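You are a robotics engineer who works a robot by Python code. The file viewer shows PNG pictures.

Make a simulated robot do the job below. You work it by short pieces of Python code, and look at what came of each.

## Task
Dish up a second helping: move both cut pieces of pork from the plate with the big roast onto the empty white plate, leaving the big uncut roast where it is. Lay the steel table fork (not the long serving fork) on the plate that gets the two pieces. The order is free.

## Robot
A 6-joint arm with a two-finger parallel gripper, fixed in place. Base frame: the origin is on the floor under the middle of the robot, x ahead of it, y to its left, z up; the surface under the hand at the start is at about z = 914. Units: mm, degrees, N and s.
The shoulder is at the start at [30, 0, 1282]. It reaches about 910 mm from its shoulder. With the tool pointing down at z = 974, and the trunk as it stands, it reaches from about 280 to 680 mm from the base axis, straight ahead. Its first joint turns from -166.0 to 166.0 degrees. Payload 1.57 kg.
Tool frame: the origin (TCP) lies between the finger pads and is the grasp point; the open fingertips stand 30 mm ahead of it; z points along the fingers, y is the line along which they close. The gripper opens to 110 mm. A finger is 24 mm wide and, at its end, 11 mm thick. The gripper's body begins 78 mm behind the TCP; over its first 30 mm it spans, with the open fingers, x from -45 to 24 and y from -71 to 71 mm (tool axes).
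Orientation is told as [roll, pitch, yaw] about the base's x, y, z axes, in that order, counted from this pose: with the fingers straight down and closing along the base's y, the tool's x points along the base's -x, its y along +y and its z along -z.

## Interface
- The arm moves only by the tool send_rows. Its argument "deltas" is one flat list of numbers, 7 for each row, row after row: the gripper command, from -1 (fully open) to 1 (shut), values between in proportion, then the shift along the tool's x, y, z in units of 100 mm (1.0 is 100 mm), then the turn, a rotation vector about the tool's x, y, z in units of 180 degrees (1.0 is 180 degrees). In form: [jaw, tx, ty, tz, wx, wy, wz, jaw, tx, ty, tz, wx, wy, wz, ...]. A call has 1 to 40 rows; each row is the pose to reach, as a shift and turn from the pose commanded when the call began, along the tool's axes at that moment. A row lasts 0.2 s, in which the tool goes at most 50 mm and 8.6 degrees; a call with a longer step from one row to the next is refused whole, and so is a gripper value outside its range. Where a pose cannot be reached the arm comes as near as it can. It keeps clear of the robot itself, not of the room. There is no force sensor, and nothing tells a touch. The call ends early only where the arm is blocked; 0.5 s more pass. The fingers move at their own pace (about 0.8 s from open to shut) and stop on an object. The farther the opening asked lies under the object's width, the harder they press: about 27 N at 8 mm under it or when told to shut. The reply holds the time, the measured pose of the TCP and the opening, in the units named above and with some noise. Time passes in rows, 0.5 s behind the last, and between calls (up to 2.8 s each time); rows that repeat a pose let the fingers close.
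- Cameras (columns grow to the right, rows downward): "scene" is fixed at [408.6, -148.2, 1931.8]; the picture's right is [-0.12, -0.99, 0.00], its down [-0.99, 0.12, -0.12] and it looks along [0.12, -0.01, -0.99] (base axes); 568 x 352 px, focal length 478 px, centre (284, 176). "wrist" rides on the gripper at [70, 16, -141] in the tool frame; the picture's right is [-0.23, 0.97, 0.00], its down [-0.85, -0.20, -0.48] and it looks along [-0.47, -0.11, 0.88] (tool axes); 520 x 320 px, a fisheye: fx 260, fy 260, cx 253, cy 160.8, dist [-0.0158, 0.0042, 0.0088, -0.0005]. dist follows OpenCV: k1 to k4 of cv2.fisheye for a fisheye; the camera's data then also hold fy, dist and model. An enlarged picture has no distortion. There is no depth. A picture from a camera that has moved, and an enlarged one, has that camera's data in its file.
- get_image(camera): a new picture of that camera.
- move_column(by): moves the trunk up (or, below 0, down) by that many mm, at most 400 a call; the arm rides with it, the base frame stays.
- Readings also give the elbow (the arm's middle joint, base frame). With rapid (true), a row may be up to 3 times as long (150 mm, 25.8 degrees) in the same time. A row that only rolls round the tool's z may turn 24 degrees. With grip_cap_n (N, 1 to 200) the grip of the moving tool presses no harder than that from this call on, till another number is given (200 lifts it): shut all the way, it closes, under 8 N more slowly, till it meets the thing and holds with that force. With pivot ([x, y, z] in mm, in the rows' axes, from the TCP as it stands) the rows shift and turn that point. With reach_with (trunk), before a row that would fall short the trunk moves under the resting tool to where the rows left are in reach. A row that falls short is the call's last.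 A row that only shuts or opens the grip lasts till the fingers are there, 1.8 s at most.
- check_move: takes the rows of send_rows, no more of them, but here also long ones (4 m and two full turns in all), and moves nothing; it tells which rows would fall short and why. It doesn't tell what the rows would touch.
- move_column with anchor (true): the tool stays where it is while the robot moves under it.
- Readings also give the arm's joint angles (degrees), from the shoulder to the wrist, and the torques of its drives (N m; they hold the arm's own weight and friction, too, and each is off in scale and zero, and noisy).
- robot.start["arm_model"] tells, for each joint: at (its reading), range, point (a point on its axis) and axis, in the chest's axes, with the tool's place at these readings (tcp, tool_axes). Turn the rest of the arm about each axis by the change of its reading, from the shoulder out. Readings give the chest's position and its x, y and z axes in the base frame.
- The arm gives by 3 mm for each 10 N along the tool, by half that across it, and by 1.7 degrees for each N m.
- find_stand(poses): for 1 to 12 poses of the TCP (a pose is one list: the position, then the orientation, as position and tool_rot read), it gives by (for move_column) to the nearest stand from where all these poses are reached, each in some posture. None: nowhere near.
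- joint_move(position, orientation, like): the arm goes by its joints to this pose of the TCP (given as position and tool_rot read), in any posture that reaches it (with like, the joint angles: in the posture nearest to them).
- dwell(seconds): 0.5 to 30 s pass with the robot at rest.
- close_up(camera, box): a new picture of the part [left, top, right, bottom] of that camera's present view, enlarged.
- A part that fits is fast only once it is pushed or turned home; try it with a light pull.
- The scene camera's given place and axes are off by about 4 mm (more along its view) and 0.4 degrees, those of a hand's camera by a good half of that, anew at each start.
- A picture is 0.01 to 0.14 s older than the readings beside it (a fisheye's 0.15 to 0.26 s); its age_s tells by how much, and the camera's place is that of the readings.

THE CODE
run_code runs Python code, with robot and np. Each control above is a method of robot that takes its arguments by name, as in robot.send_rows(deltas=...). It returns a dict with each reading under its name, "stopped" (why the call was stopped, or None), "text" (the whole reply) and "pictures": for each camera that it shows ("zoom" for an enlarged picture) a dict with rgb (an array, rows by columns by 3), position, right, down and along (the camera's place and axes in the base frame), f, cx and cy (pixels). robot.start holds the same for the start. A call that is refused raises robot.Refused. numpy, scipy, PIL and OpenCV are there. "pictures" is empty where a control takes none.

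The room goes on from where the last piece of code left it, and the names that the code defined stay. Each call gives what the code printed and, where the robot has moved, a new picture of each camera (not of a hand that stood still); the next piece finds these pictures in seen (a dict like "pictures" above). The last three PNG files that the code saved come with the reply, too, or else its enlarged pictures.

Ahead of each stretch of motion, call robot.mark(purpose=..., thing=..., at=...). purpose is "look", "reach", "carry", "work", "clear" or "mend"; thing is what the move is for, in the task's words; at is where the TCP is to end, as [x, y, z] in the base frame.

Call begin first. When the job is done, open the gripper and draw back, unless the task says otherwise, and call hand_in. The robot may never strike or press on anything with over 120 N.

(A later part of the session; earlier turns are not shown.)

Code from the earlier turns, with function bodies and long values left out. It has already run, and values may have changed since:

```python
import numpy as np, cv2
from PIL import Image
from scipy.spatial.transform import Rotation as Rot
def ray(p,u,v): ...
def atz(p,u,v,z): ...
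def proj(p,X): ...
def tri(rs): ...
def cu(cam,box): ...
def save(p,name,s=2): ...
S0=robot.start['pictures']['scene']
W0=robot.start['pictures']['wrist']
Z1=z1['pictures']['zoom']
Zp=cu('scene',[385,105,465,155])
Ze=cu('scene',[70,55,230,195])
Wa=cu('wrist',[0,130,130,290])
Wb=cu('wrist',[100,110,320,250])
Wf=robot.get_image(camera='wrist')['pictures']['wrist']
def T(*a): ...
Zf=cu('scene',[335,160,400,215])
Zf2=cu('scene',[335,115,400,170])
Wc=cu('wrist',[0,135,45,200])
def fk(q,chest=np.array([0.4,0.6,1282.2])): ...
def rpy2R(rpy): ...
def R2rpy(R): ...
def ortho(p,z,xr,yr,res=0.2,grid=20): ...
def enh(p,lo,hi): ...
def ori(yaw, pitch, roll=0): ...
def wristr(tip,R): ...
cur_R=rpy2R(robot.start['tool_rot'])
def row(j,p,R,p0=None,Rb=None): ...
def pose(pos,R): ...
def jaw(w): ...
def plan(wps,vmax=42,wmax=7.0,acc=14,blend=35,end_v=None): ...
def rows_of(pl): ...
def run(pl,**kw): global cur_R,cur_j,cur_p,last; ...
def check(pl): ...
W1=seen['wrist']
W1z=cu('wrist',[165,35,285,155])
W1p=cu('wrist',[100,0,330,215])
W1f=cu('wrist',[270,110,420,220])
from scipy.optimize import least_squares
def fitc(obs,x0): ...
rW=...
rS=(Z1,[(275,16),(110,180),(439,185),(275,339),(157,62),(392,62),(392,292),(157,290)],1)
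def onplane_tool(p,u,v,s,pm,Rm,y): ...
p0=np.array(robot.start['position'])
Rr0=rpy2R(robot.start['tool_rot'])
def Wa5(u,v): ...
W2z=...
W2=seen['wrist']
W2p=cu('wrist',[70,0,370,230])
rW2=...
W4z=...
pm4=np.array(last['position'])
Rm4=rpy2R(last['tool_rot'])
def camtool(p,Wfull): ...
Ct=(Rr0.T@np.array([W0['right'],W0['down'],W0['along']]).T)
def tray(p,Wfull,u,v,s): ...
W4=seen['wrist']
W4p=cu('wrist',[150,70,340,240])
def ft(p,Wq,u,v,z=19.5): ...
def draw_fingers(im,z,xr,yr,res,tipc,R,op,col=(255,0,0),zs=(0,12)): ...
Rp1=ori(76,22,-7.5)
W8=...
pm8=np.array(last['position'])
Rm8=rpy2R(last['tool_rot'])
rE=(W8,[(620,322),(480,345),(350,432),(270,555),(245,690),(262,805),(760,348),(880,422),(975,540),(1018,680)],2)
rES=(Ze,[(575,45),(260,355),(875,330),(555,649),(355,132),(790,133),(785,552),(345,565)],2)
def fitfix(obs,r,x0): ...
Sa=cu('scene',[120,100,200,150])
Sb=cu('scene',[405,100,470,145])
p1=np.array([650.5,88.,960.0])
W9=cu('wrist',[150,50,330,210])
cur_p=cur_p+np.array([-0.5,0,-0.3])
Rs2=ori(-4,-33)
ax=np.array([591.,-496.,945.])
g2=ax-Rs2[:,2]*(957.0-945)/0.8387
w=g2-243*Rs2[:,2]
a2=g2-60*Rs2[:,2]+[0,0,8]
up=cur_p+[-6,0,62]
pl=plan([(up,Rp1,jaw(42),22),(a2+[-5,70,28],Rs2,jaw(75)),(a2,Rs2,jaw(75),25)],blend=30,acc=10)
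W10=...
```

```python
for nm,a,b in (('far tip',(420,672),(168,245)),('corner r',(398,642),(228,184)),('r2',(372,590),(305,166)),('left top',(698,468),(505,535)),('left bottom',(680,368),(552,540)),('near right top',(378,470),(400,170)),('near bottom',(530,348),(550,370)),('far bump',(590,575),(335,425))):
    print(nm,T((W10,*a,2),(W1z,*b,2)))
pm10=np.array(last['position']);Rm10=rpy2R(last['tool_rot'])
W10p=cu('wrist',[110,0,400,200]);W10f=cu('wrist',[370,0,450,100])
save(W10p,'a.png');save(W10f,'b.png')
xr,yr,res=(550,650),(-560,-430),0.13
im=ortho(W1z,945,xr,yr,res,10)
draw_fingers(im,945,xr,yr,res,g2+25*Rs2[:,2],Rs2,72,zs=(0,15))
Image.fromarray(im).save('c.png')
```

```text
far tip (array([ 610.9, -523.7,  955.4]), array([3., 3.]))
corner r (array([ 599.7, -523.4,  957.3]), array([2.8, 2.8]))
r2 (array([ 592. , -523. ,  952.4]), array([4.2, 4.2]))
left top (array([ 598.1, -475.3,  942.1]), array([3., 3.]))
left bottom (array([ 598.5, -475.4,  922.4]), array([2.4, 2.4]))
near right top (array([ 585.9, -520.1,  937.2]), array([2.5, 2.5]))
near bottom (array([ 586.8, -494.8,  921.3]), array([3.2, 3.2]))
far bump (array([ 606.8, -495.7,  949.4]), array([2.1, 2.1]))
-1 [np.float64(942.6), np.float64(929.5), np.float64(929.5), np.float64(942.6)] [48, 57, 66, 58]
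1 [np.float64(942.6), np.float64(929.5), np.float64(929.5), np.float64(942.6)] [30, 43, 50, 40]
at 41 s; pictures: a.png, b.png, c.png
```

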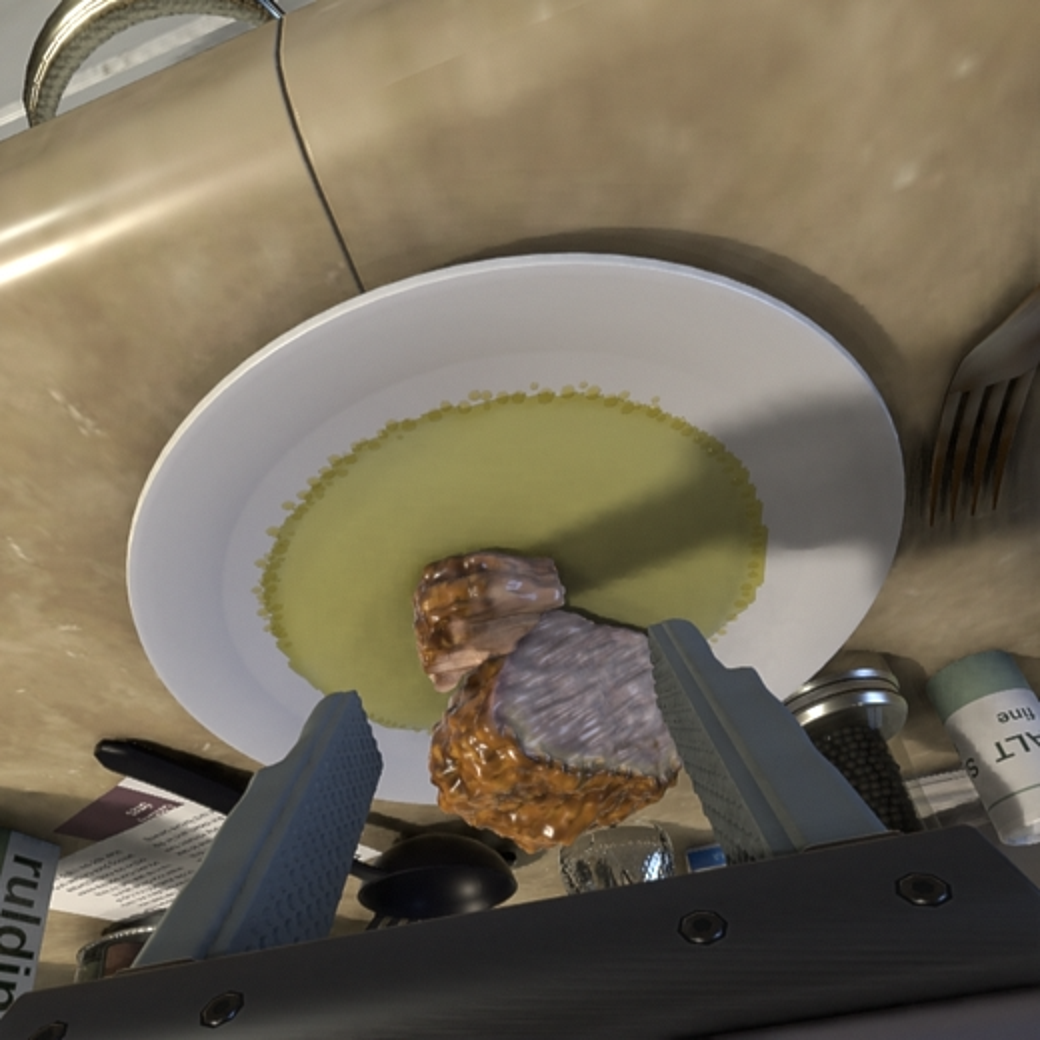

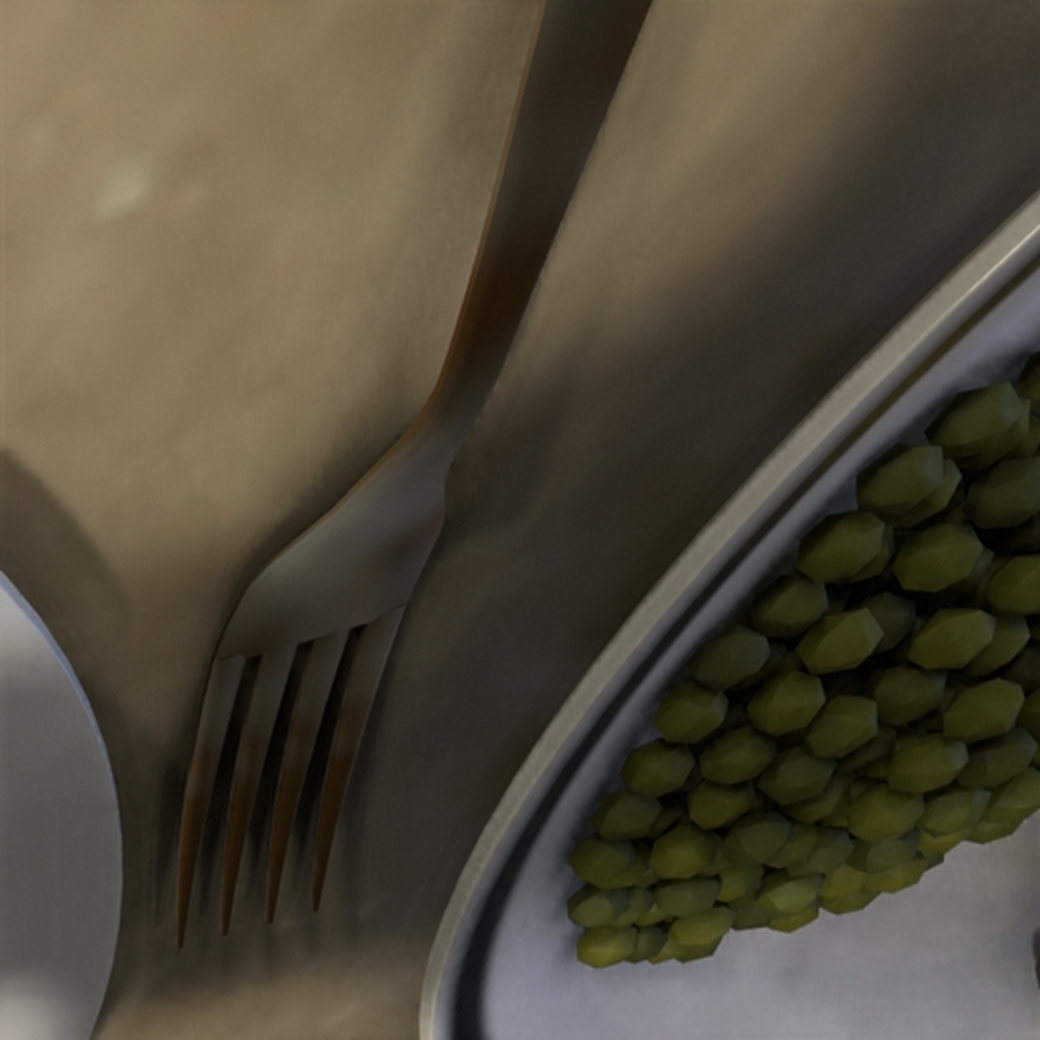

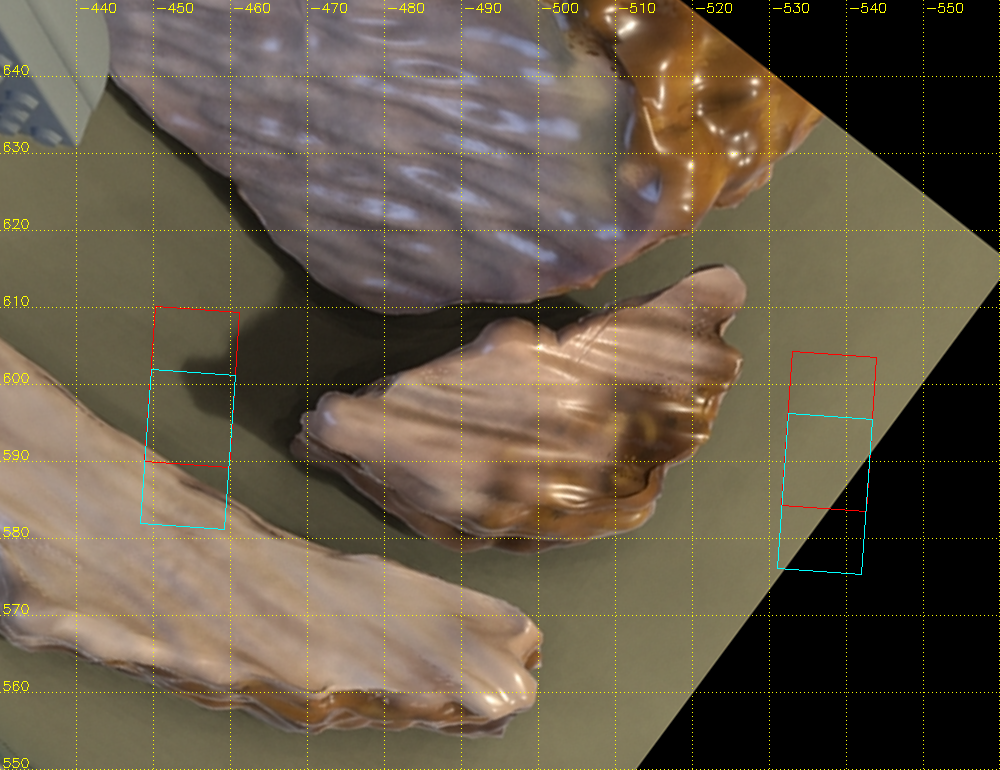

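```python
W10F=seen['wrist']
def Rfull(W): 
    M=np.array([W['right'],W['down'],W['along']]).T;U,_,Vt=np.linalg.svd(M);return U@Vt
full={id(Wa):W0,id(Wb):W0,id(Wc):W0,id(Wf):W0,id(W1z):W1,id(W1p):W1,id(W1f):W1,id(W2z):W2,id(W2p):W2,id(W4z):W4,id(W4p):W4,id(W10):W10F,id(W10p):W10F,id(W10f):W10F}
def cray(p,u,v,s,x):
    o,d=ray(p,(u+.5)/s-.5,(v+.5)/s-.5)
    if id(p) in full: Rf=Rfull(full[id(p)]);dx=x[:6]
    else: Rf=Rfull(S0);dx=x[6:12]
    return o+Rf@dx[:3],Rf@Rot.from_rotvec(np.radians(dx[3:6])).as_matrix()@Rf.T@d
feat={
'cr':([(W1z,228,184,2),(W2z,186,153,2),(W4z,301,265,2),(W10,398,642,2),(Zp,928,235,2)],None),
'tine1':([(W10f,180,946,2),(W1p,757,951,2),(Zf2,503,78,2)],None),
'tine2':([(W10f,224,934,2),(W1p,768,971,2),(Zf2,463,85,2)],None),
'tine4':([(W10f,316,910,2),(Zf2,382,92,2)],None),
'root':([(W10f,217,658,2),(Zf2,538,354,2),(W1f,175,622,2)],None),
'root2':([(W10f,405,605,2),(Zf2,394,372,2)],None),
'sp1':([(W1f,422,325,2),(Zf,742,135,2),(W10p,905,178,2),(Wc,385,608,2),(W10f,125,190,2)],914),
'sp2':([(W1f,537,312,2),(Zf,712,242,2),(W10p,963,68,2),(Wc,340,527,2)],914),
'ladle':([(W2p,175,74,2),(W10p,97,748,2),(Wa,55,553,2),(Z1,505,134,1)],None),
'fend':([(W1f,950,285,2),(Wc,257,212,2),(Zf,580,603,2)],None),
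}
r10=(W10p,[(570,253),(365,292),(205,398),(127,565),(165,685),(420,803),(740,283),(860,370),(905,490),(870,620)],2)
rims=[rW,rW2,r10,(Z1,rS[1],1)]
tips=[(Wb,417,352,-55.05),(W1p,564,704,-28.05),(W2z,390,576,-25.45),(Wf,657,223,55.05),(W1p,848,642,28.05),(W2z,774,492,25.45),(W10,218,673,-37.6),(W10,900,523,37.6)]
Rc_t=Rfull(dict(right=Ct[:,0],down=Ct[:,1],along=Ct[:,2]))
cts=[Rr0.T@(W0['position']-p0),rpy2R([-10.2,17.9,66.8]).T@(W1['position']-np.array([573.8,-407.0,1031.7])),Rm10.T@(W10F['position']-pm10),Rm4.T@(W4['position']-pm4)]
print(np.round(cts,1));ctm=np.mean(cts,0)
def res(x,show=False):
    r=list(x[:3]/[2.5,2.5,5])+list(x[3:6]/0.25)+list(x[6:9]/[4,4,8])+list(x[9:12]/0.4)
    for k,(ob,z) in feat.items():
        rs=[cray(*o,x) for o in ob];X,e=tri(rs)
        for (o,d),q in zip(rs,ob):
            sg=0.7+np.linalg.norm(X-o)*0.0012
            r+=list((np.eye(3)-np.outer(d,d))@(X-o)/sg)
        if z: r.append((X[2]-z)/1.5)
        if show: print(k,X.round(1),np.round(e,1))
    for p,pts,s in rims:
        rr=[]
        for u,v in pts:
            o,d=cray(p,u,v,s,x);X=o+d*(x[14]-o[2])/d[2];rr.append(np.hypot(*(X[:2]-x[12:14]))-x[15])
        r+=list(np.array(rr)/2.0)
        if show: print('rim',np.round(rr,1))
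    for p,u,v,y in tips:
        o,d=cray(p,u,v,2,x);Wq=full[id(p)];Rt=Rc_t@Rfull(Wq).T
        o=ctm+Rt@(o-Wq['position']);d=Rt@d;X=o+d*(x[16]-o[2])/d[2]
        e=[X[0]-x[18],X[1]-y-np.sign(y)*x[17]];r+=[e[0]/0.6,e[1]/0.6]
        if show: print('tip',np.round(e,1))
    r+=[x[17]/1.5,(x[18]-11.5)/1.5]
    return np.array(r)
x0=np.r_[np.zeros(12),621,-488,938,129,22,0,12]
o=least_squares(res,x0,loss='soft_l1');xc=o.x;print(xc.round(2),o.cost);res(xc,True)
print(np.sqrt(np.diag(np.linalg.inv(o.jac.T@o.jac))).round(2))
```

```text
[[  71.8   17.4 -141.2]
 [  69.5   16.7 -142.5]
 [  71.    16.2 -142.4]
 [  70.4   17.5 -140. ]]
[ 9.5000e-01 -3.8600e+00  1.6100e+00  9.0000e-02 -5.0000e-02 -7.0000e-02
  4.6000e-01  8.0000e-01  2.2300e+00 -2.4000e-01  1.9000e-01  8.0000e-02
  6.1949e+02 -4.9314e+02  9.3625e+02  1.2964e+02  2.8750e+01  7.4000e-01
  1.1020e+01] 24.033668659354923
cr [ 595.7 -522.5  956.2] [0.9 1.5 1.7 1.1 1.5]
tine1 [ 625.7 -348.   926.1] [0.8 1.  0.3]
tine2 [ 625.6 -341.1  926.2] [0.6 0.9 0.3]
tine4 [ 625.5 -327.   926.5] [0.3 0.3]
root [ 580.5 -349.5  914.5] [0.7 0.2 0.9]
root2 [ 580.3 -324.7  915. ] [0.1 0.1]
sp1 [ 516.4 -375.1  912.6] [1.2 0.  0.5 0.1 0.7]
sp2 [ 499.3 -367.7  912.5] [1.2 0.3 0.8 0.3]
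ladle [ 634.7 -691.6  919.3] [0.7 2.6 1.2 2.1]
fend [ 442.4 -338.5  904.4] [0.9 0.7 0.3]
rim [-1.7 -1.6 -0.1 -0.4 -1.4 -0.5  0.2 -1.6 -0.  -2.  -1.6 -1.2 -1.9]
rim [-1.1 -0.9  0.2  0.2 -1.9  0.1  0.5 -0.6  0.2  0.9  1.3  1.9]
rim [ 1.   1.5  1.3  1.5  2.5  5.   0.4 -0.7 -0.6  4.2]
rim [ 0.8 -0.8  0.6  0.  -1.3  4.9 -1.2  1.4]
tip [0.2 0.1]
tip [-0.2 -0. ]
tip [0.1 0. ]
tip [-0.1  0.6]
tip [-0.2  0. ]
tip [0.1 0.1]
tip [-0.   0.2]
tip [ 0.  -0.1]
[0.57 1.33 1.45 0.2  0.12 0.12 3.61 3.73 6.16 0.21 0.21 0.24 1.01 1.02
 1.72 0.98 2.79 0.58 1.02]
at 41 s; pictures: none, as the robot has not moved
```

```python
def fix(p,Wfull=None):
    q=dict(p)
    if Wfull is None: Rf=Rfull(S0);dx=xc[6:12]
    else: Rf=Rfull(Wfull);dx=xc[:6]
    M=Rf@Rot.from_rotvec(np.radians(dx[3:6])).as_matrix()@Rf.T
    q['position']=np.array(p['position'])+Rf@dx[:3]
    for k in ('right','down','along'): q[k]=M@np.array(p[k])
    return q
cW10=fix(W10,W10F);cW1z=fix(W1z,W1)
for nm,a,b in (('far tip',(420,672),(168,245)),('corner r',(398,642),(228,184)),('r2',(372,590),(305,166)),('left top',(698,468),(505,535)),('left bottom',(680,368),(552,540)),('near right top',(378,470),(400,170)),('near bottom',(530,348),(550,370)),('far bump',(590,575),(335,425)),('roast base',(690,486),(403,600))):
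    print(nm,T((cW10,*a,2),(cW1z,*b,2)))
TIP=30.
g2=np.array([581.5,-498.5,956.5])
im=ortho(cW1z,940,xr,yr,res:=0.13,10)
draw_fingers(im,940,xr,yr,0.13,g2+30*Rs2[:,2],Rs2,72,zs=(0,20))
Image.fromarray(im).save('a.png')
w=g2-243*Rs2[:,2];print(np.linalg.norm(w-[30.4,.6,1282.2]))
```

```text
far tip (array([ 607.9, -523.6,  954. ]), array([0.6, 0.6]))
corner r (array([ 596.8, -523.3,  956. ]), array([0.4, 0.4]))
r2 (array([ 589.3, -522.9,  951.1]), array([1.8, 1.8]))
left top (array([ 595. , -475.8,  941.1]), array([0.7, 0.7]))
left bottom (array([ 595.3, -475.9,  921.8]), array([0.2, 0.2]))
near right top (array([ 583. , -520. ,  936.4]), array([0.1, 0.1]))
near bottom (array([ 583.8, -495.1,  920.7]), array([1., 1.]))
far bump (array([ 603.7, -495.9,  948.3]), array([0.2, 0.2]))
roast base (array([ 616. , -479.7,  926.9]), array([0., 0.]))
-1 [np.float64(937.9), np.float64(924.8), np.float64(924.8), np.float64(937.9)] [50, 59, 68, 61]
1 [np.float64(937.9), np.float64(924.8), np.float64(924.8), np.float64(937.9)] [26, 40, 47, 36]
656.090601598319
at 41 s; pictures: a.png
```

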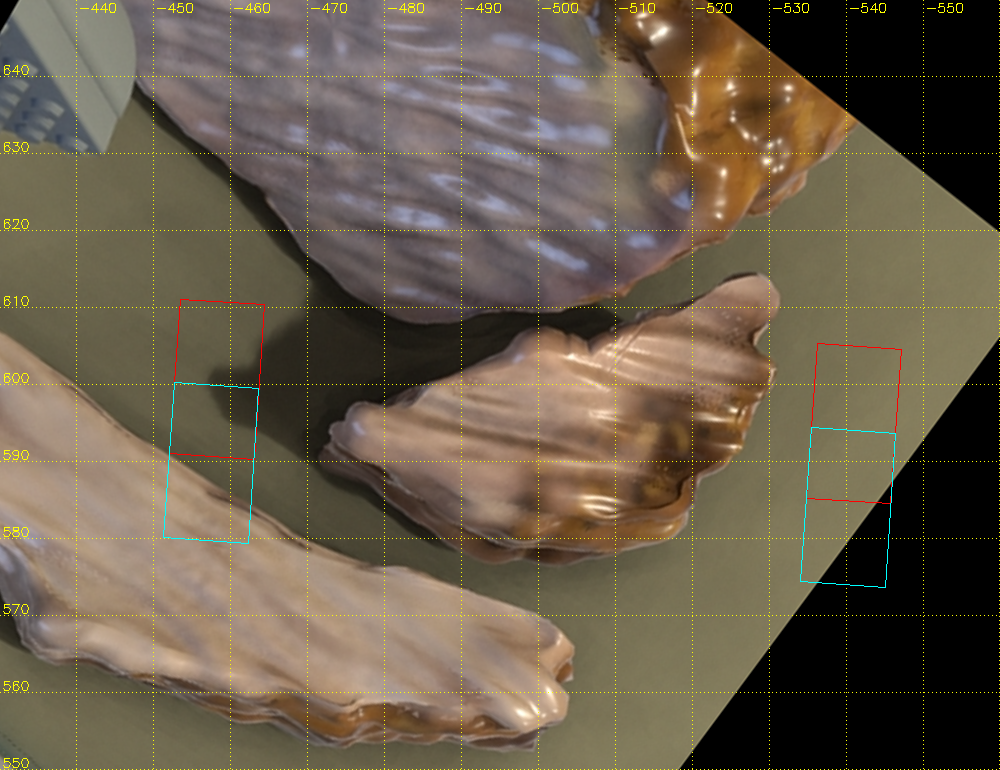

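```python
cur_p=cur_p+0.8*(pm10-cur_p)
g2=np.array([580.0,-499.5,955.5])
pl=plan([(g2-28*Rs2[:,2],Rs2,jaw(70),20),(g2,Rs2,jaw(70),10)],blend=12,acc=7)
pl+=[(jaw(32),g2,Rs2)]*4
if check(pl):
    robot.mark(purpose='reach',thing='small cut piece of pork',at=[float(x) for x in g2])
    run(pl)
    W11=cu('wrist',[170,60,330,200]);save(W11,'a.png')
```

```text
12 rows: every row is in reach
t: 44.3
position: [580.3, -499.3, 956.1]
tool_rot: [-0.3, -33.0, -4.1]
opening: 35.2
joint angles: [49.4, 85.5, 0.0, 31.5, 20.6, 50.7, -79.6]
joint torques: [-0.12, -23.75, 1.0, -5.82, 0.03, -0.05, 0.06]
elbow: [251.9, -263.4, 1274.1]
joints allow a turn about the tool's z of: [250.0, -90.0]
trunk travel left (down, up): [-275.0, 315.0]
chest position: [1.0, 0.4, 1281.8]
chest axes: [[1.0, 0.0, 0.0001], [0.0, 1.0, -0.0002], [-0.0001, 0.0002, 1.0]]
err [0.3 0.2 0.6] [-0.3  0.  -0.3]
at 44 s; pictures: scene, wrist, a.png
```

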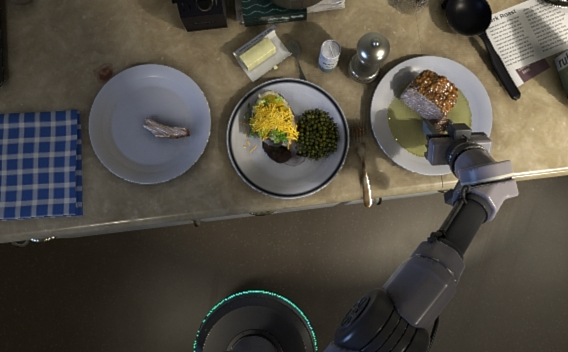

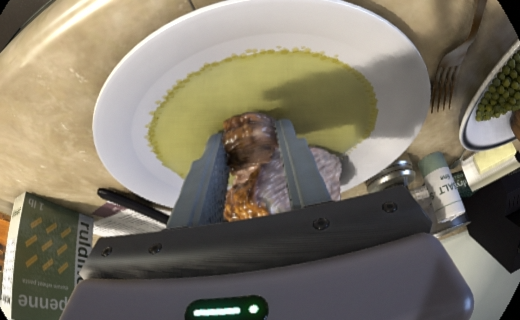

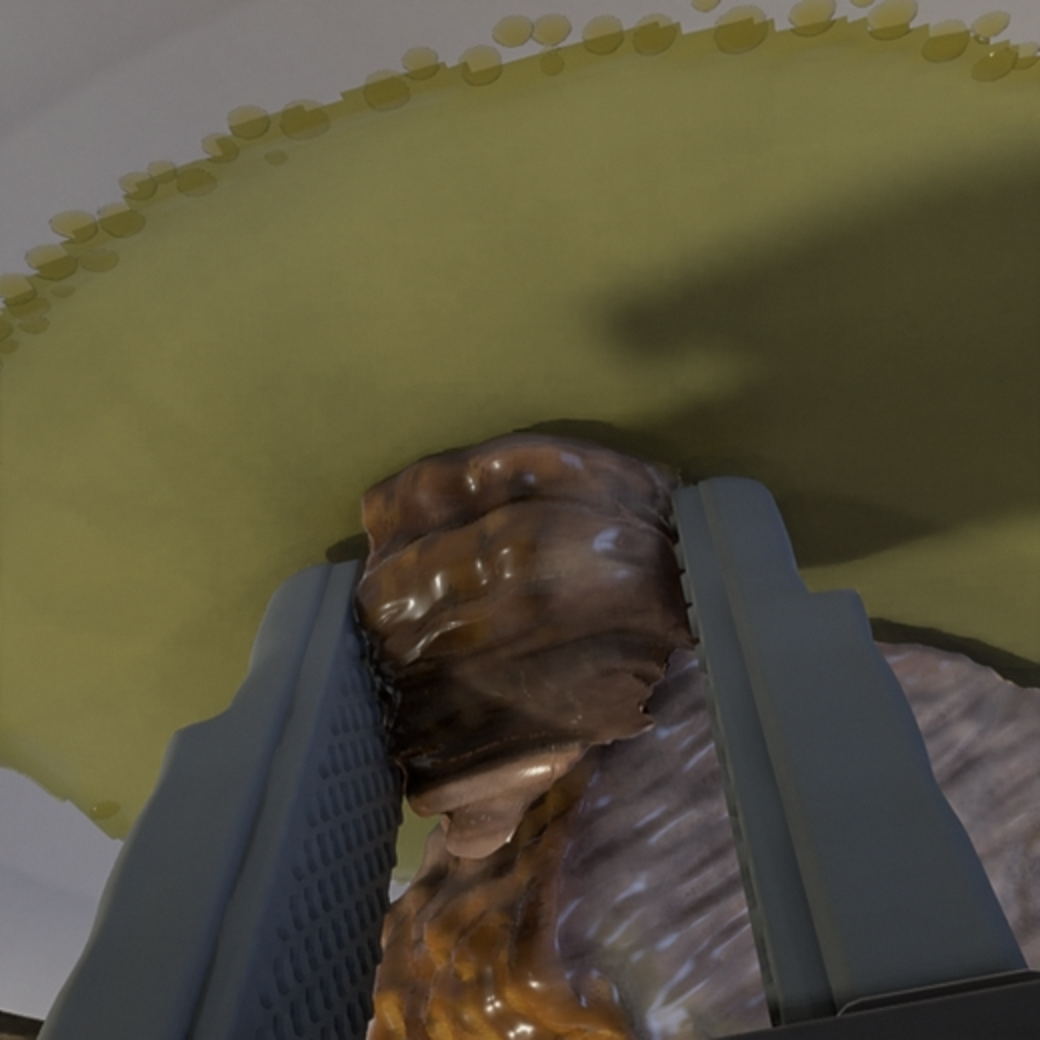

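```python
l2=g2+np.array([-25,12,62.])
pl=plan([(g2+[-8,0,15],Rs2,jaw(32),9),(l2,Rs2,jaw(32),18)],acc=6,blend=8)
if check(pl):
    robot.mark(purpose='carry',thing='small cut piece of pork',at=[695.,80.,956.])
    run(pl)
    W12=cu('wrist',[170,60,330,200]);save(W12,'a.png')
    Se=cu('scene',[85,60,215,190])
    Image.fromarray(ortho(fix(Se),930,(540,820),(-30,250),0.3,20)).save('b.png')
```

```text
8 rows: every row is in reach
t: 46.4
position: [555.4, -487.9, 1018.4]
tool_rot: [-0.3, -32.9, -4.0]
opening: 34.7
joint angles: [50.5, 69.7, 0.0, 54.0, 26.8, 45.1, -84.9]
joint torques: [-0.48, -24.68, 0.44, -6.88, 0.37, 0.09, 0.11]
elbow: [245.1, -257.9, 1365.5]
joints allow a turn about the tool's z of: [250.0, -80.0]
trunk travel left (down, up): [-275.0, 315.0]
chest position: [1.1, 0.2, 1281.8]
chest axes: [[1.0, 0.0, 0.0], [0.0, 1.0, 0.0], [0.0, 0.0, 1.0]]
err [ 0.4 -0.4  0.9] [-0.2  0.1 -0.2]
at 47 s; pictures: scene, wrist, a.png, b.png
```

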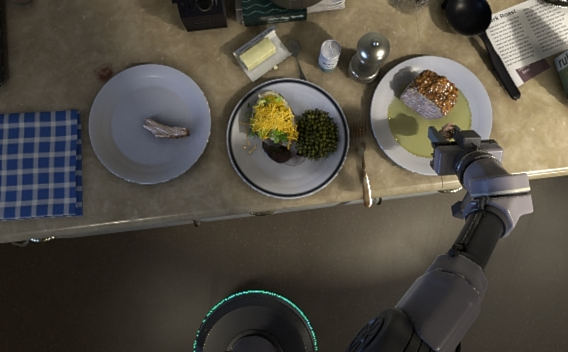

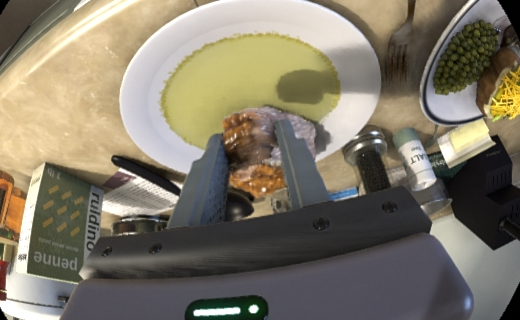

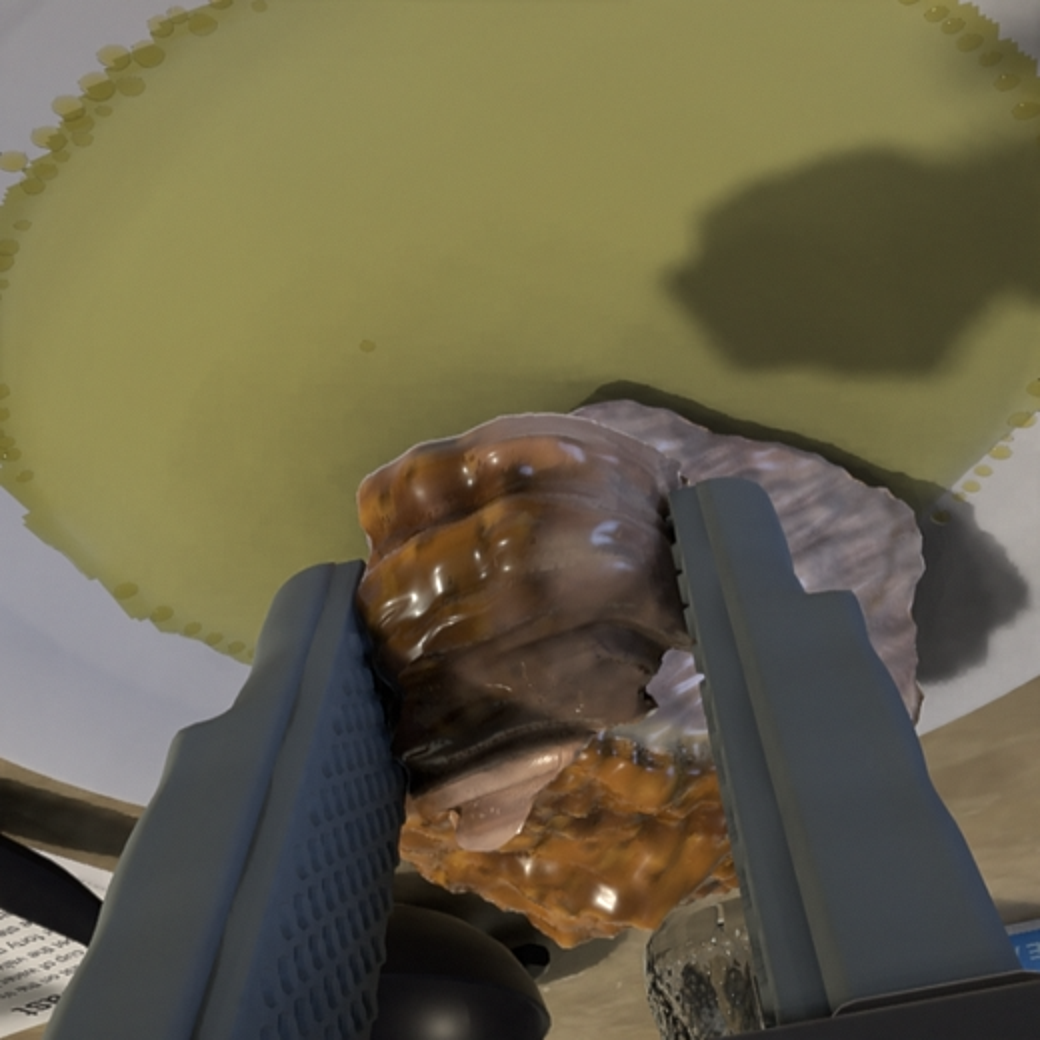

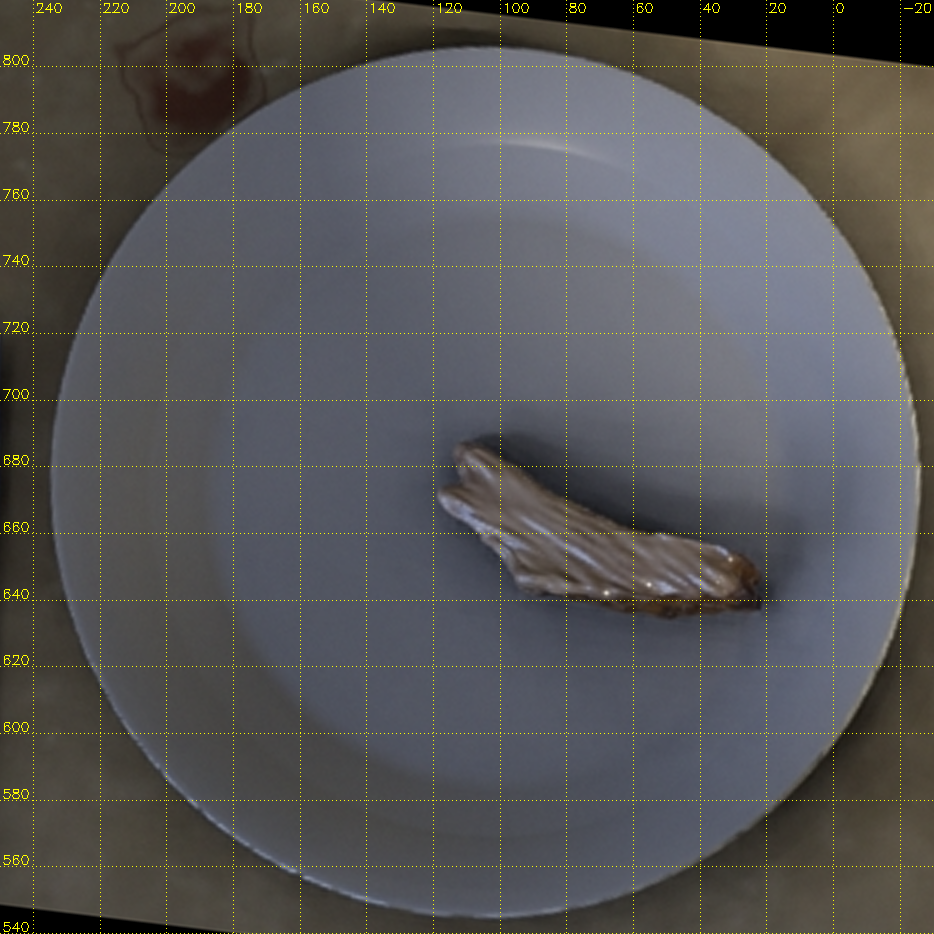

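```python
cur_R=Rot.from_rotvec(np.radians([-0.15,0,-0.17])).as_matrix()@cur_R
cur_p=cur_p+np.array([0.3,-0.2,0.7])
Rp2=ori(-10,-33)
p2=np.array([696.,83.,957.0])
j=jaw(32)
pl=plan([(np.array([565,-410,1052.]),Rs2,j),(np.array([670,35,1045.]),Rp2,j),(p2+[-3,0,25],Rp2,j,20),(p2,Rp2,j,9)],vmax=36,acc=7,blend=30)
pl+=[(jaw(64),p2,Rp2)]*2
if check(pl):
    robot.mark(purpose='carry',thing='small cut piece of pork',at=[float(x) for x in p2])
    run(pl)
    W13=cu('wrist',[150,40,350,200]);save(W13,'a.png')
    Zk=cu('scene',[325,115,405,215])
    Image.fromarray(ortho(fix(Zk),920,(430,650),(-420,-260),0.22,10)).save('b.png')
```

```text
28 rows: every row is in reach
t: 54.1
position: [695.7, 84.1, 957.2]
tool_rot: [-0.2, -33.0, -9.8]
opening: 63.7
joint angles: [-11.3, 66.0, 0.0, 77.5, 118.7, -14.6, -93.9]
joint torques: [0.13, -24.11, 1.39, -5.97, -0.11, 0.0, 0.08]
elbow: [354.7, 63.4, 1397.1]
joints allow a turn about the tool's z of: [90.0, -250.0]
trunk travel left (down, up): [-275.0, 315.0]
chest position: [0.5, -0.2, 1288.7]
chest axes: [[1.0, 0.0, -0.0001], [0.0, 1.0, 0.0], [0.0001, 0.0, 1.0]]
err [-0.3  1.1  0.2] [-0.2  0.   0.1]
at 54 s; pictures: scene, wrist, a.png, b.png
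```

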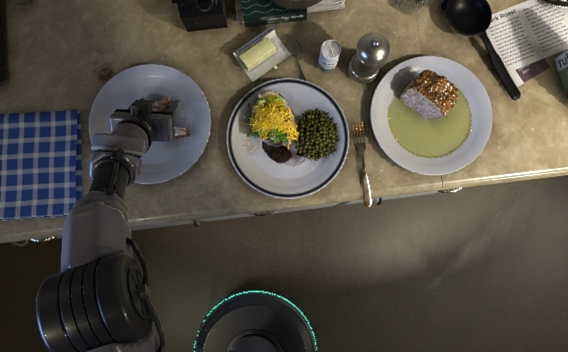

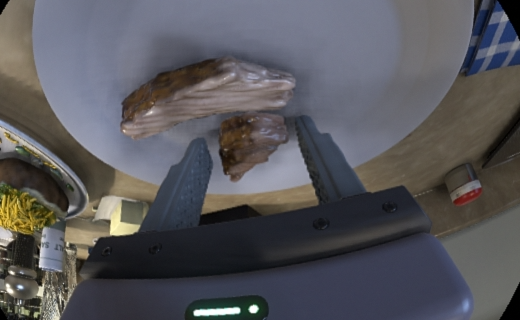

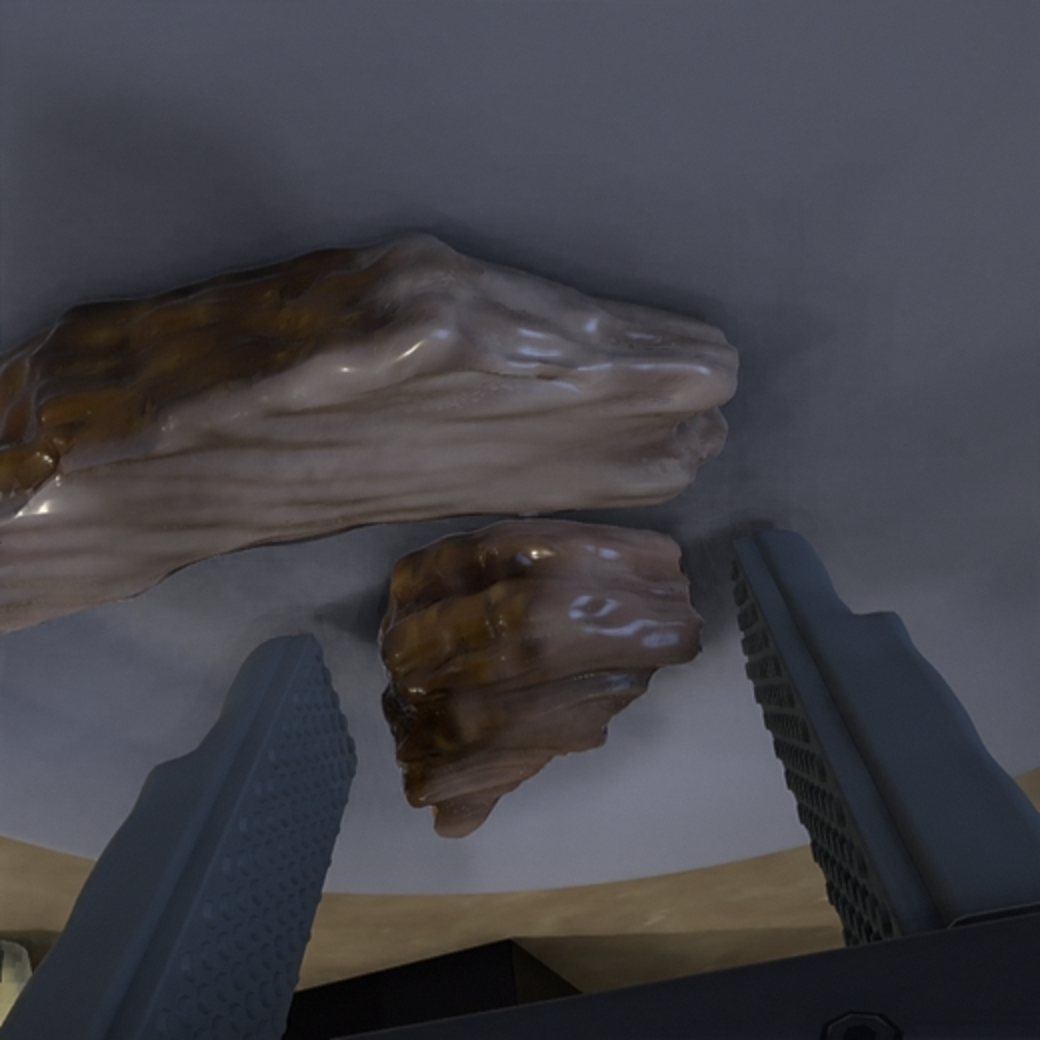

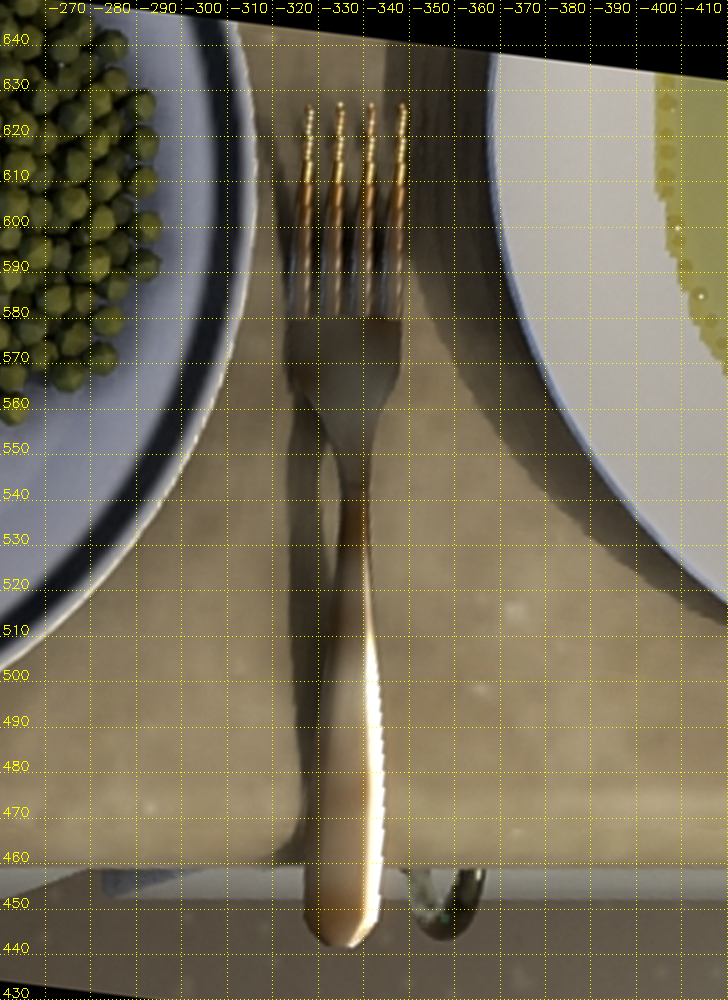

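```python
chest=np.array(last['chest position']);qn=np.array(last['joint angles'],float)
print(fk(qn,chest)[0].round(1),R2rpy(fk(qn,chest)[1]).round(1))
idx=[0,1,3,4,5,6]
def ik(p,R,q):
    def f(x):
        qq=np.zeros(7);qq[idx]=x;a,b,_=fk(qq,chest)
        return np.r_[a-p,np.degrees(Rot.from_matrix(b@R.T).as_rotvec())*5,(x-q[idx])*0.01]
    qq=np.zeros(7);qq[idx]=least_squares(f,q[idx]).x;return qq
def ikpos(p,qw,q):
    def f(x): return fk(np.r_[x[0],x[1],0,x[2],qw],chest)[0]-p
    x=least_squares(f,q[[0,1,3]]).x;return np.r_[x[0],x[1],0,x[2],qw]
Rf=ori(0,-15)
tipf=np.array([526.,-337.5,918.6]);gf=tipf-30*Rf[:,2];af=gf-45*Rf[:,2]
cur_p=cur_p+np.array([-0.2,0.8,0.2])
up=cur_p+[-22,0,66]
base=plan([(up,Rp2,jaw(64),22),(up+[-25,-70,25],Rp2,jaw(64)),(af+[12,60,50],Rf,jaw(30)),(af,Rf,jaw(30),22)],blend=30,acc=10)
qe=ik(af,Rf,np.array([38,60,0,78,15,35,-50.]));print('end',qe.round(1))
k0=3;q=qn.copy();pl=[];qs=[]
n=len(base)
for i,(jj,p,R) in enumerate(base):
    if i<k0:
        q=ik(p,R,q);qa=q.copy();pl.append((jj,p,R))
    else:
        s=min((i-k0+1)/(n-k0-1),1);s=0.5*s+0.5*(3*s*s-2*s**3)
        q=ikpos(p,qa[4:]+(qe[4:]-qa[4:])*s,q);pl.append((jj,p,Rf if s>=1 else fk(q,chest)[1]))
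    prev=pl[-2][2] if i else cur_R
    print(i,p.round(),R2rpy(pl[-1][2]).round(),q.round(),round(np.degrees(Rot.from_matrix(prev.T@pl[-1][2]).magnitude()),1))
check(pl)
print('plain');q=qn.copy()
for jj,p,R in base:
    q=ik(p,R,q);print(q.round()[4:],end=' ')
check(base)
```

```text
[696.   83.6 957.9] [ -0.1 -32.9  -9.9]
end [ 39.2  56.3   0.   84.7  11.4  33.3 -64.4]
0 [694.  84. 962.] [ -0. -33. -10.] [-11.  65.   0.  78. 118. -14. -93.] 0.0
1 [689.  84. 976.] [  0. -33. -10.] [-11.  63.   0.  81. 118. -15. -93.] 0.0
2 [683.  84. 996.] [ -0. -33. -10.] [-12.  59.   0.  84. 119. -15. -94.] 0.0
3 [ 676.   80. 1013.] [ -0. -34.  -8.] [-11.  56.   0.  88. 115. -13. -93.] 1.8
4 [ 669.   68. 1027.] [ -0. -34.  -7.] [-10.  53.   0.  91. 110. -11. -92.] 1.7
5 [ 659.   42. 1038.] [ -0. -34.  -6.] [ -6.  50.   0.  95. 104.  -8. -90.] 0.7
6 [ 645.    6. 1047.] [  0. -33.  -6.] [ -2.  47.   0.  99.  97.  -5. -88.] 0.5
7 [ 629.  -31. 1047.] [  0. -32.  -6.] [  2.  46.   0. 102.  90.  -2. -86.] 1.2
8 [ 612.  -68. 1046.] [  1. -31.  -6.] [  7.  45.   0. 104.  82.   2. -84.] 1.4
9 [ 596. -105. 1045.] [  2. -30.  -7.] [ 12.  44.   0. 106.  74.   5. -82.] 1.4
10 [ 579. -142. 1044.] [  2. -28.  -7.] [ 18.  43.   0. 106.  65.   9. -79.] 1.4
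11 [ 563. -179. 1043.] [  3. -27.  -7.] [ 23.  43.   0. 105.  57.  13. -77.] 1.4
12 [ 546. -216. 1043.] [  3. -26.  -7.] [ 28.  44.   0. 104.  49.  17. -75.] 1.4
13 [ 531. -249. 1042.] [  3. -24.  -7.] [ 32.  45.   0. 102.  41.  20. -72.] 1.5
14 [ 522. -273. 1038.] [  2. -22.  -6.] [ 34.  46.   0.  99.  33.  24. -70.] 2.1
15 [ 516. -291. 1029.] [  2. -21.  -4.] [ 36.  48.   0.  96.  27.  27. -69.] 2.6
16 [ 513. -307. 1017.] [  1. -18.  -2.] [ 37.  51.   0.  92.  20.  29. -67.] 2.7
17 [ 510. -323. 1003.] [  1. -17.  -1.] [ 38.  54.   0.  88.  15.  32. -65.] 2.3
18 [ 507. -334.  994.] [  0. -15.   0.] [ 39.  56.   0.  85.  11.  33. -64.] 1.8
19 [ 507. -338.  991.] [  0. -15.   0.] [ 39.  56.   0.  85.  11.  33. -64.] 0.0
20 rows: every row is in reach
plain
[118. -14. -93.] [118. -15. -93.] [119. -15. -94.] [120. -15. -95.] [119. -14. -96.] [115. -12. -94.] [114.  -9. -99.] [ 135.   -6. -126.] [ 174.   -6. -170.] [ 197.   -9. -197.] [ 205.  -13. -209.] [ 207.  -18. -214.] [ 207.  -23. -217.] [ 206.  -28. -218.] [ 206.  -31. -220.] [ 207.  -33. -221.] [ 207.  -33. -224.] [ 208.  -33. -226.] [ 208.  -33. -227.] [ 208.  -33. -227.] 20 rows: would fall short: row 10, 11, 12, 13, 14, 15, 16, 17, 18, 19, 20 (row 10: joint 4 at its end (1 is at the shoulder); short by 34.0 mm and 3.0 degrees; another posture of the arm reaches the last pose; with reach_with the robot looks for a place from which the rows are in reach)
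at 54 s; pictures: scene, wrist
```

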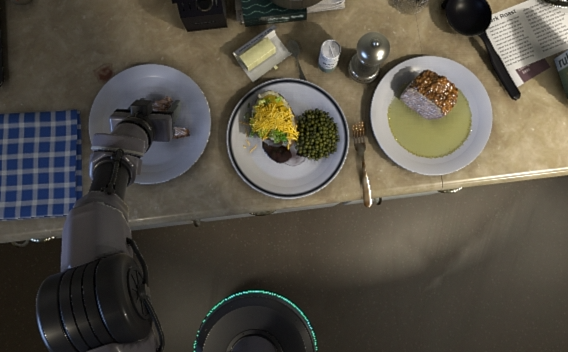

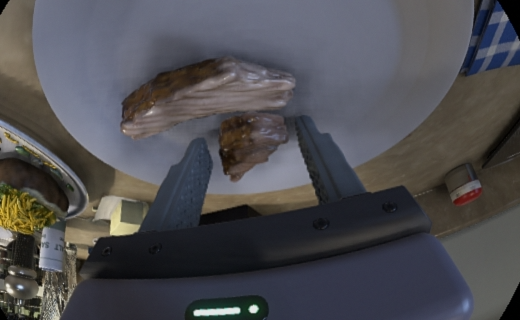

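```python
robot.mark(purpose='reach',thing='steel table fork',at=[float(x) for x in gf])
run(pl)
W14F=robot.get_image(camera='wrist')['pictures']['wrist']
W14=cu('wrist',[170,10,330,200]);save(W14,'a.png')
cW14=fix(W14,W14F)
Image.fromarray(ortho(cW14,922,(430,650),(-420,-260),0.22,10)).save('b.png')
```

```text
t: 58.6
position: [505.8, -338.6, 991.6]
tool_rot: [0.2, -15.2, -0.2]
opening: 30.8
joint angles: [39.4, 56.4, 0.0, 84.6, 12.0, 33.3, -65.0]
joint torques: [-0.16, -22.25, 1.45, -5.42, 0.03, -0.09, 0.12]
elbow: [263.2, -196.6, 1445.3]
joints allow a turn about the tool's z of: [230.0, -100.0]
trunk travel left (down, up): [-281.0, 309.0]
chest position: [0.4, -0.1, 1288.7]
chest axes: [[1.0, 0.0, 0.0], [0.0, 1.0, -0.0001], [0.0, 0.0001, 1.0]]
err [-0.8 -1.1  0.6] [ 0.2 -0.2 -0.1]
at 59 s; pictures: scene, wrist, a.png, b.png
```

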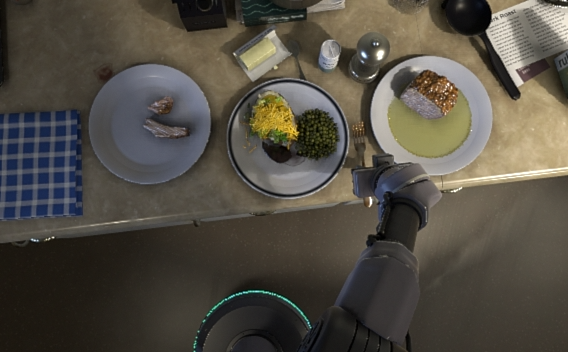

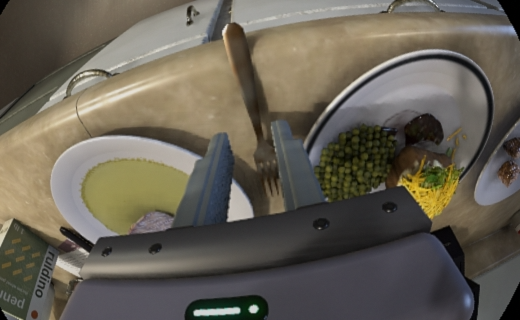

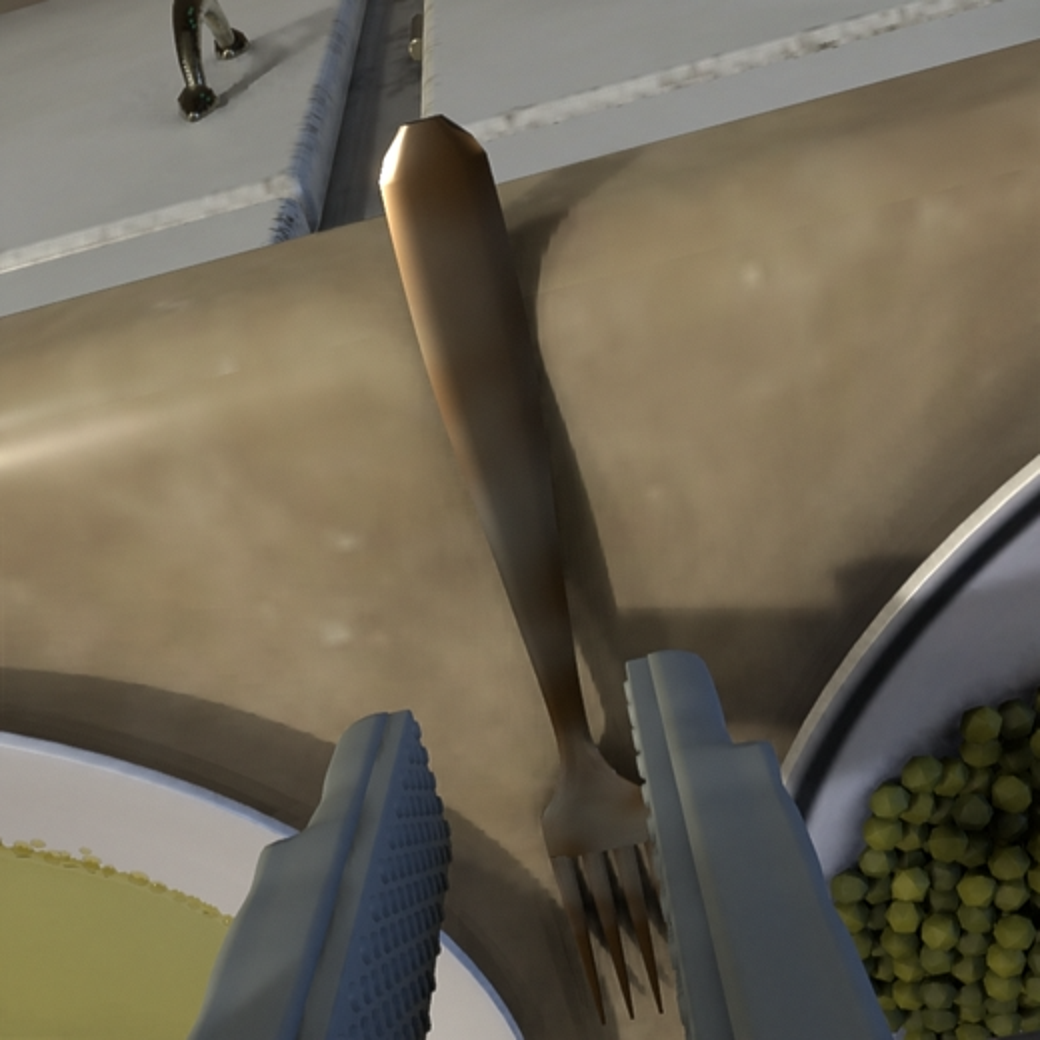

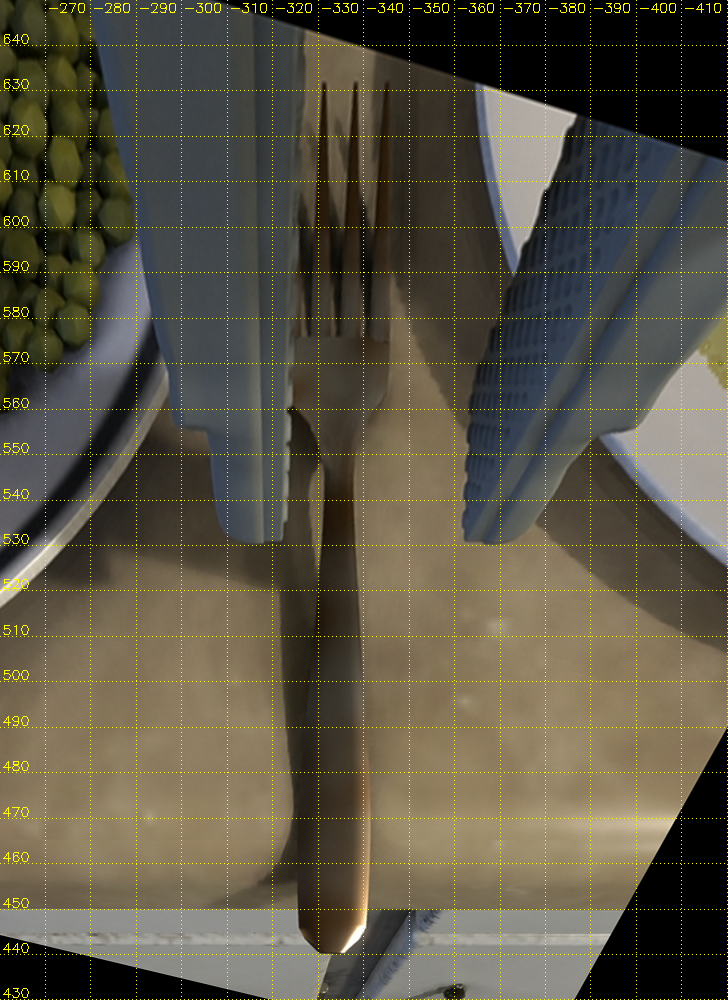

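```python
cW1f=fix(W1f,W1);cW10p=fix(W10p,W10F);cW10f=fix(W10f,W10F);cZf=fix(Zf);cZf2=fix(Zf2);cWc=fix(Wc,W0)
print('sp1',T((cW14,335,633,2),(cW1f,422,325,2),(cW10p,905,178,2),(cZf,742,135,2)))
print('sp2',T((cW14,345,541,2),(cW1f,537,312,2),(cW10p,963,68,2),(cZf,712,242,2)))
print('end',T((cW14,421,120,2),(cW1f,950,285,2),(cWc,257,212,2),(cZf,580,603,2)))
print('root',T((cW14,552,856,2),(cW10f,217,658,2),(cZf2,538,354,2)))
print('tine',T((cW14,604,1023,2),(cW10f,180,946,2),(cZf2,503,78,2)))
# height of the handle: side view ray against the fork's centre plane
for uv in ((585,715),(545,665),(490,590),(440,515),(385,425),(320,315),(265,225)):
    o,d=ray(cWc,uv[0]/2,uv[1]/2);print((o+d*(-336.5-o[1])/d[1]).round(1),end=' ')
Se=cu('scene',[85,60,215,190])
Image.fromarray(ortho(fix(Se),930,(540,820),(-30,250),0.3,20)).save('a.png')
```

```text
sp1 (array([ 517.1, -374.4,  911.9]), array([2.4, 1.6, 0.3, 1.1]))
sp2 (array([ 499.9, -366.7,  911.6]), array([2.5, 1.6, 0.6, 1.3]))
end (array([ 442.9, -337. ,  905.2]), array([3.2, 1.6, 1.1, 1.6]))
root (array([ 580.9, -347.9,  914.7]), array([2.2, 0.8, 1.5]))
tine (array([ 626. , -346.3,  926.3]), array([2.1, 0.7, 1.6]))
[ 542.6 -336.5  925.2] [ 531.3 -336.5  924. ] [ 515.2 -336.5  921.7] [ 499.8 -336.5  918.9] [ 482.1 -336.5  915. ] [ 461.1 -336.5  910.1] [ 444.2 -336.5  906.4]
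at 59 s; pictures: a.png
```

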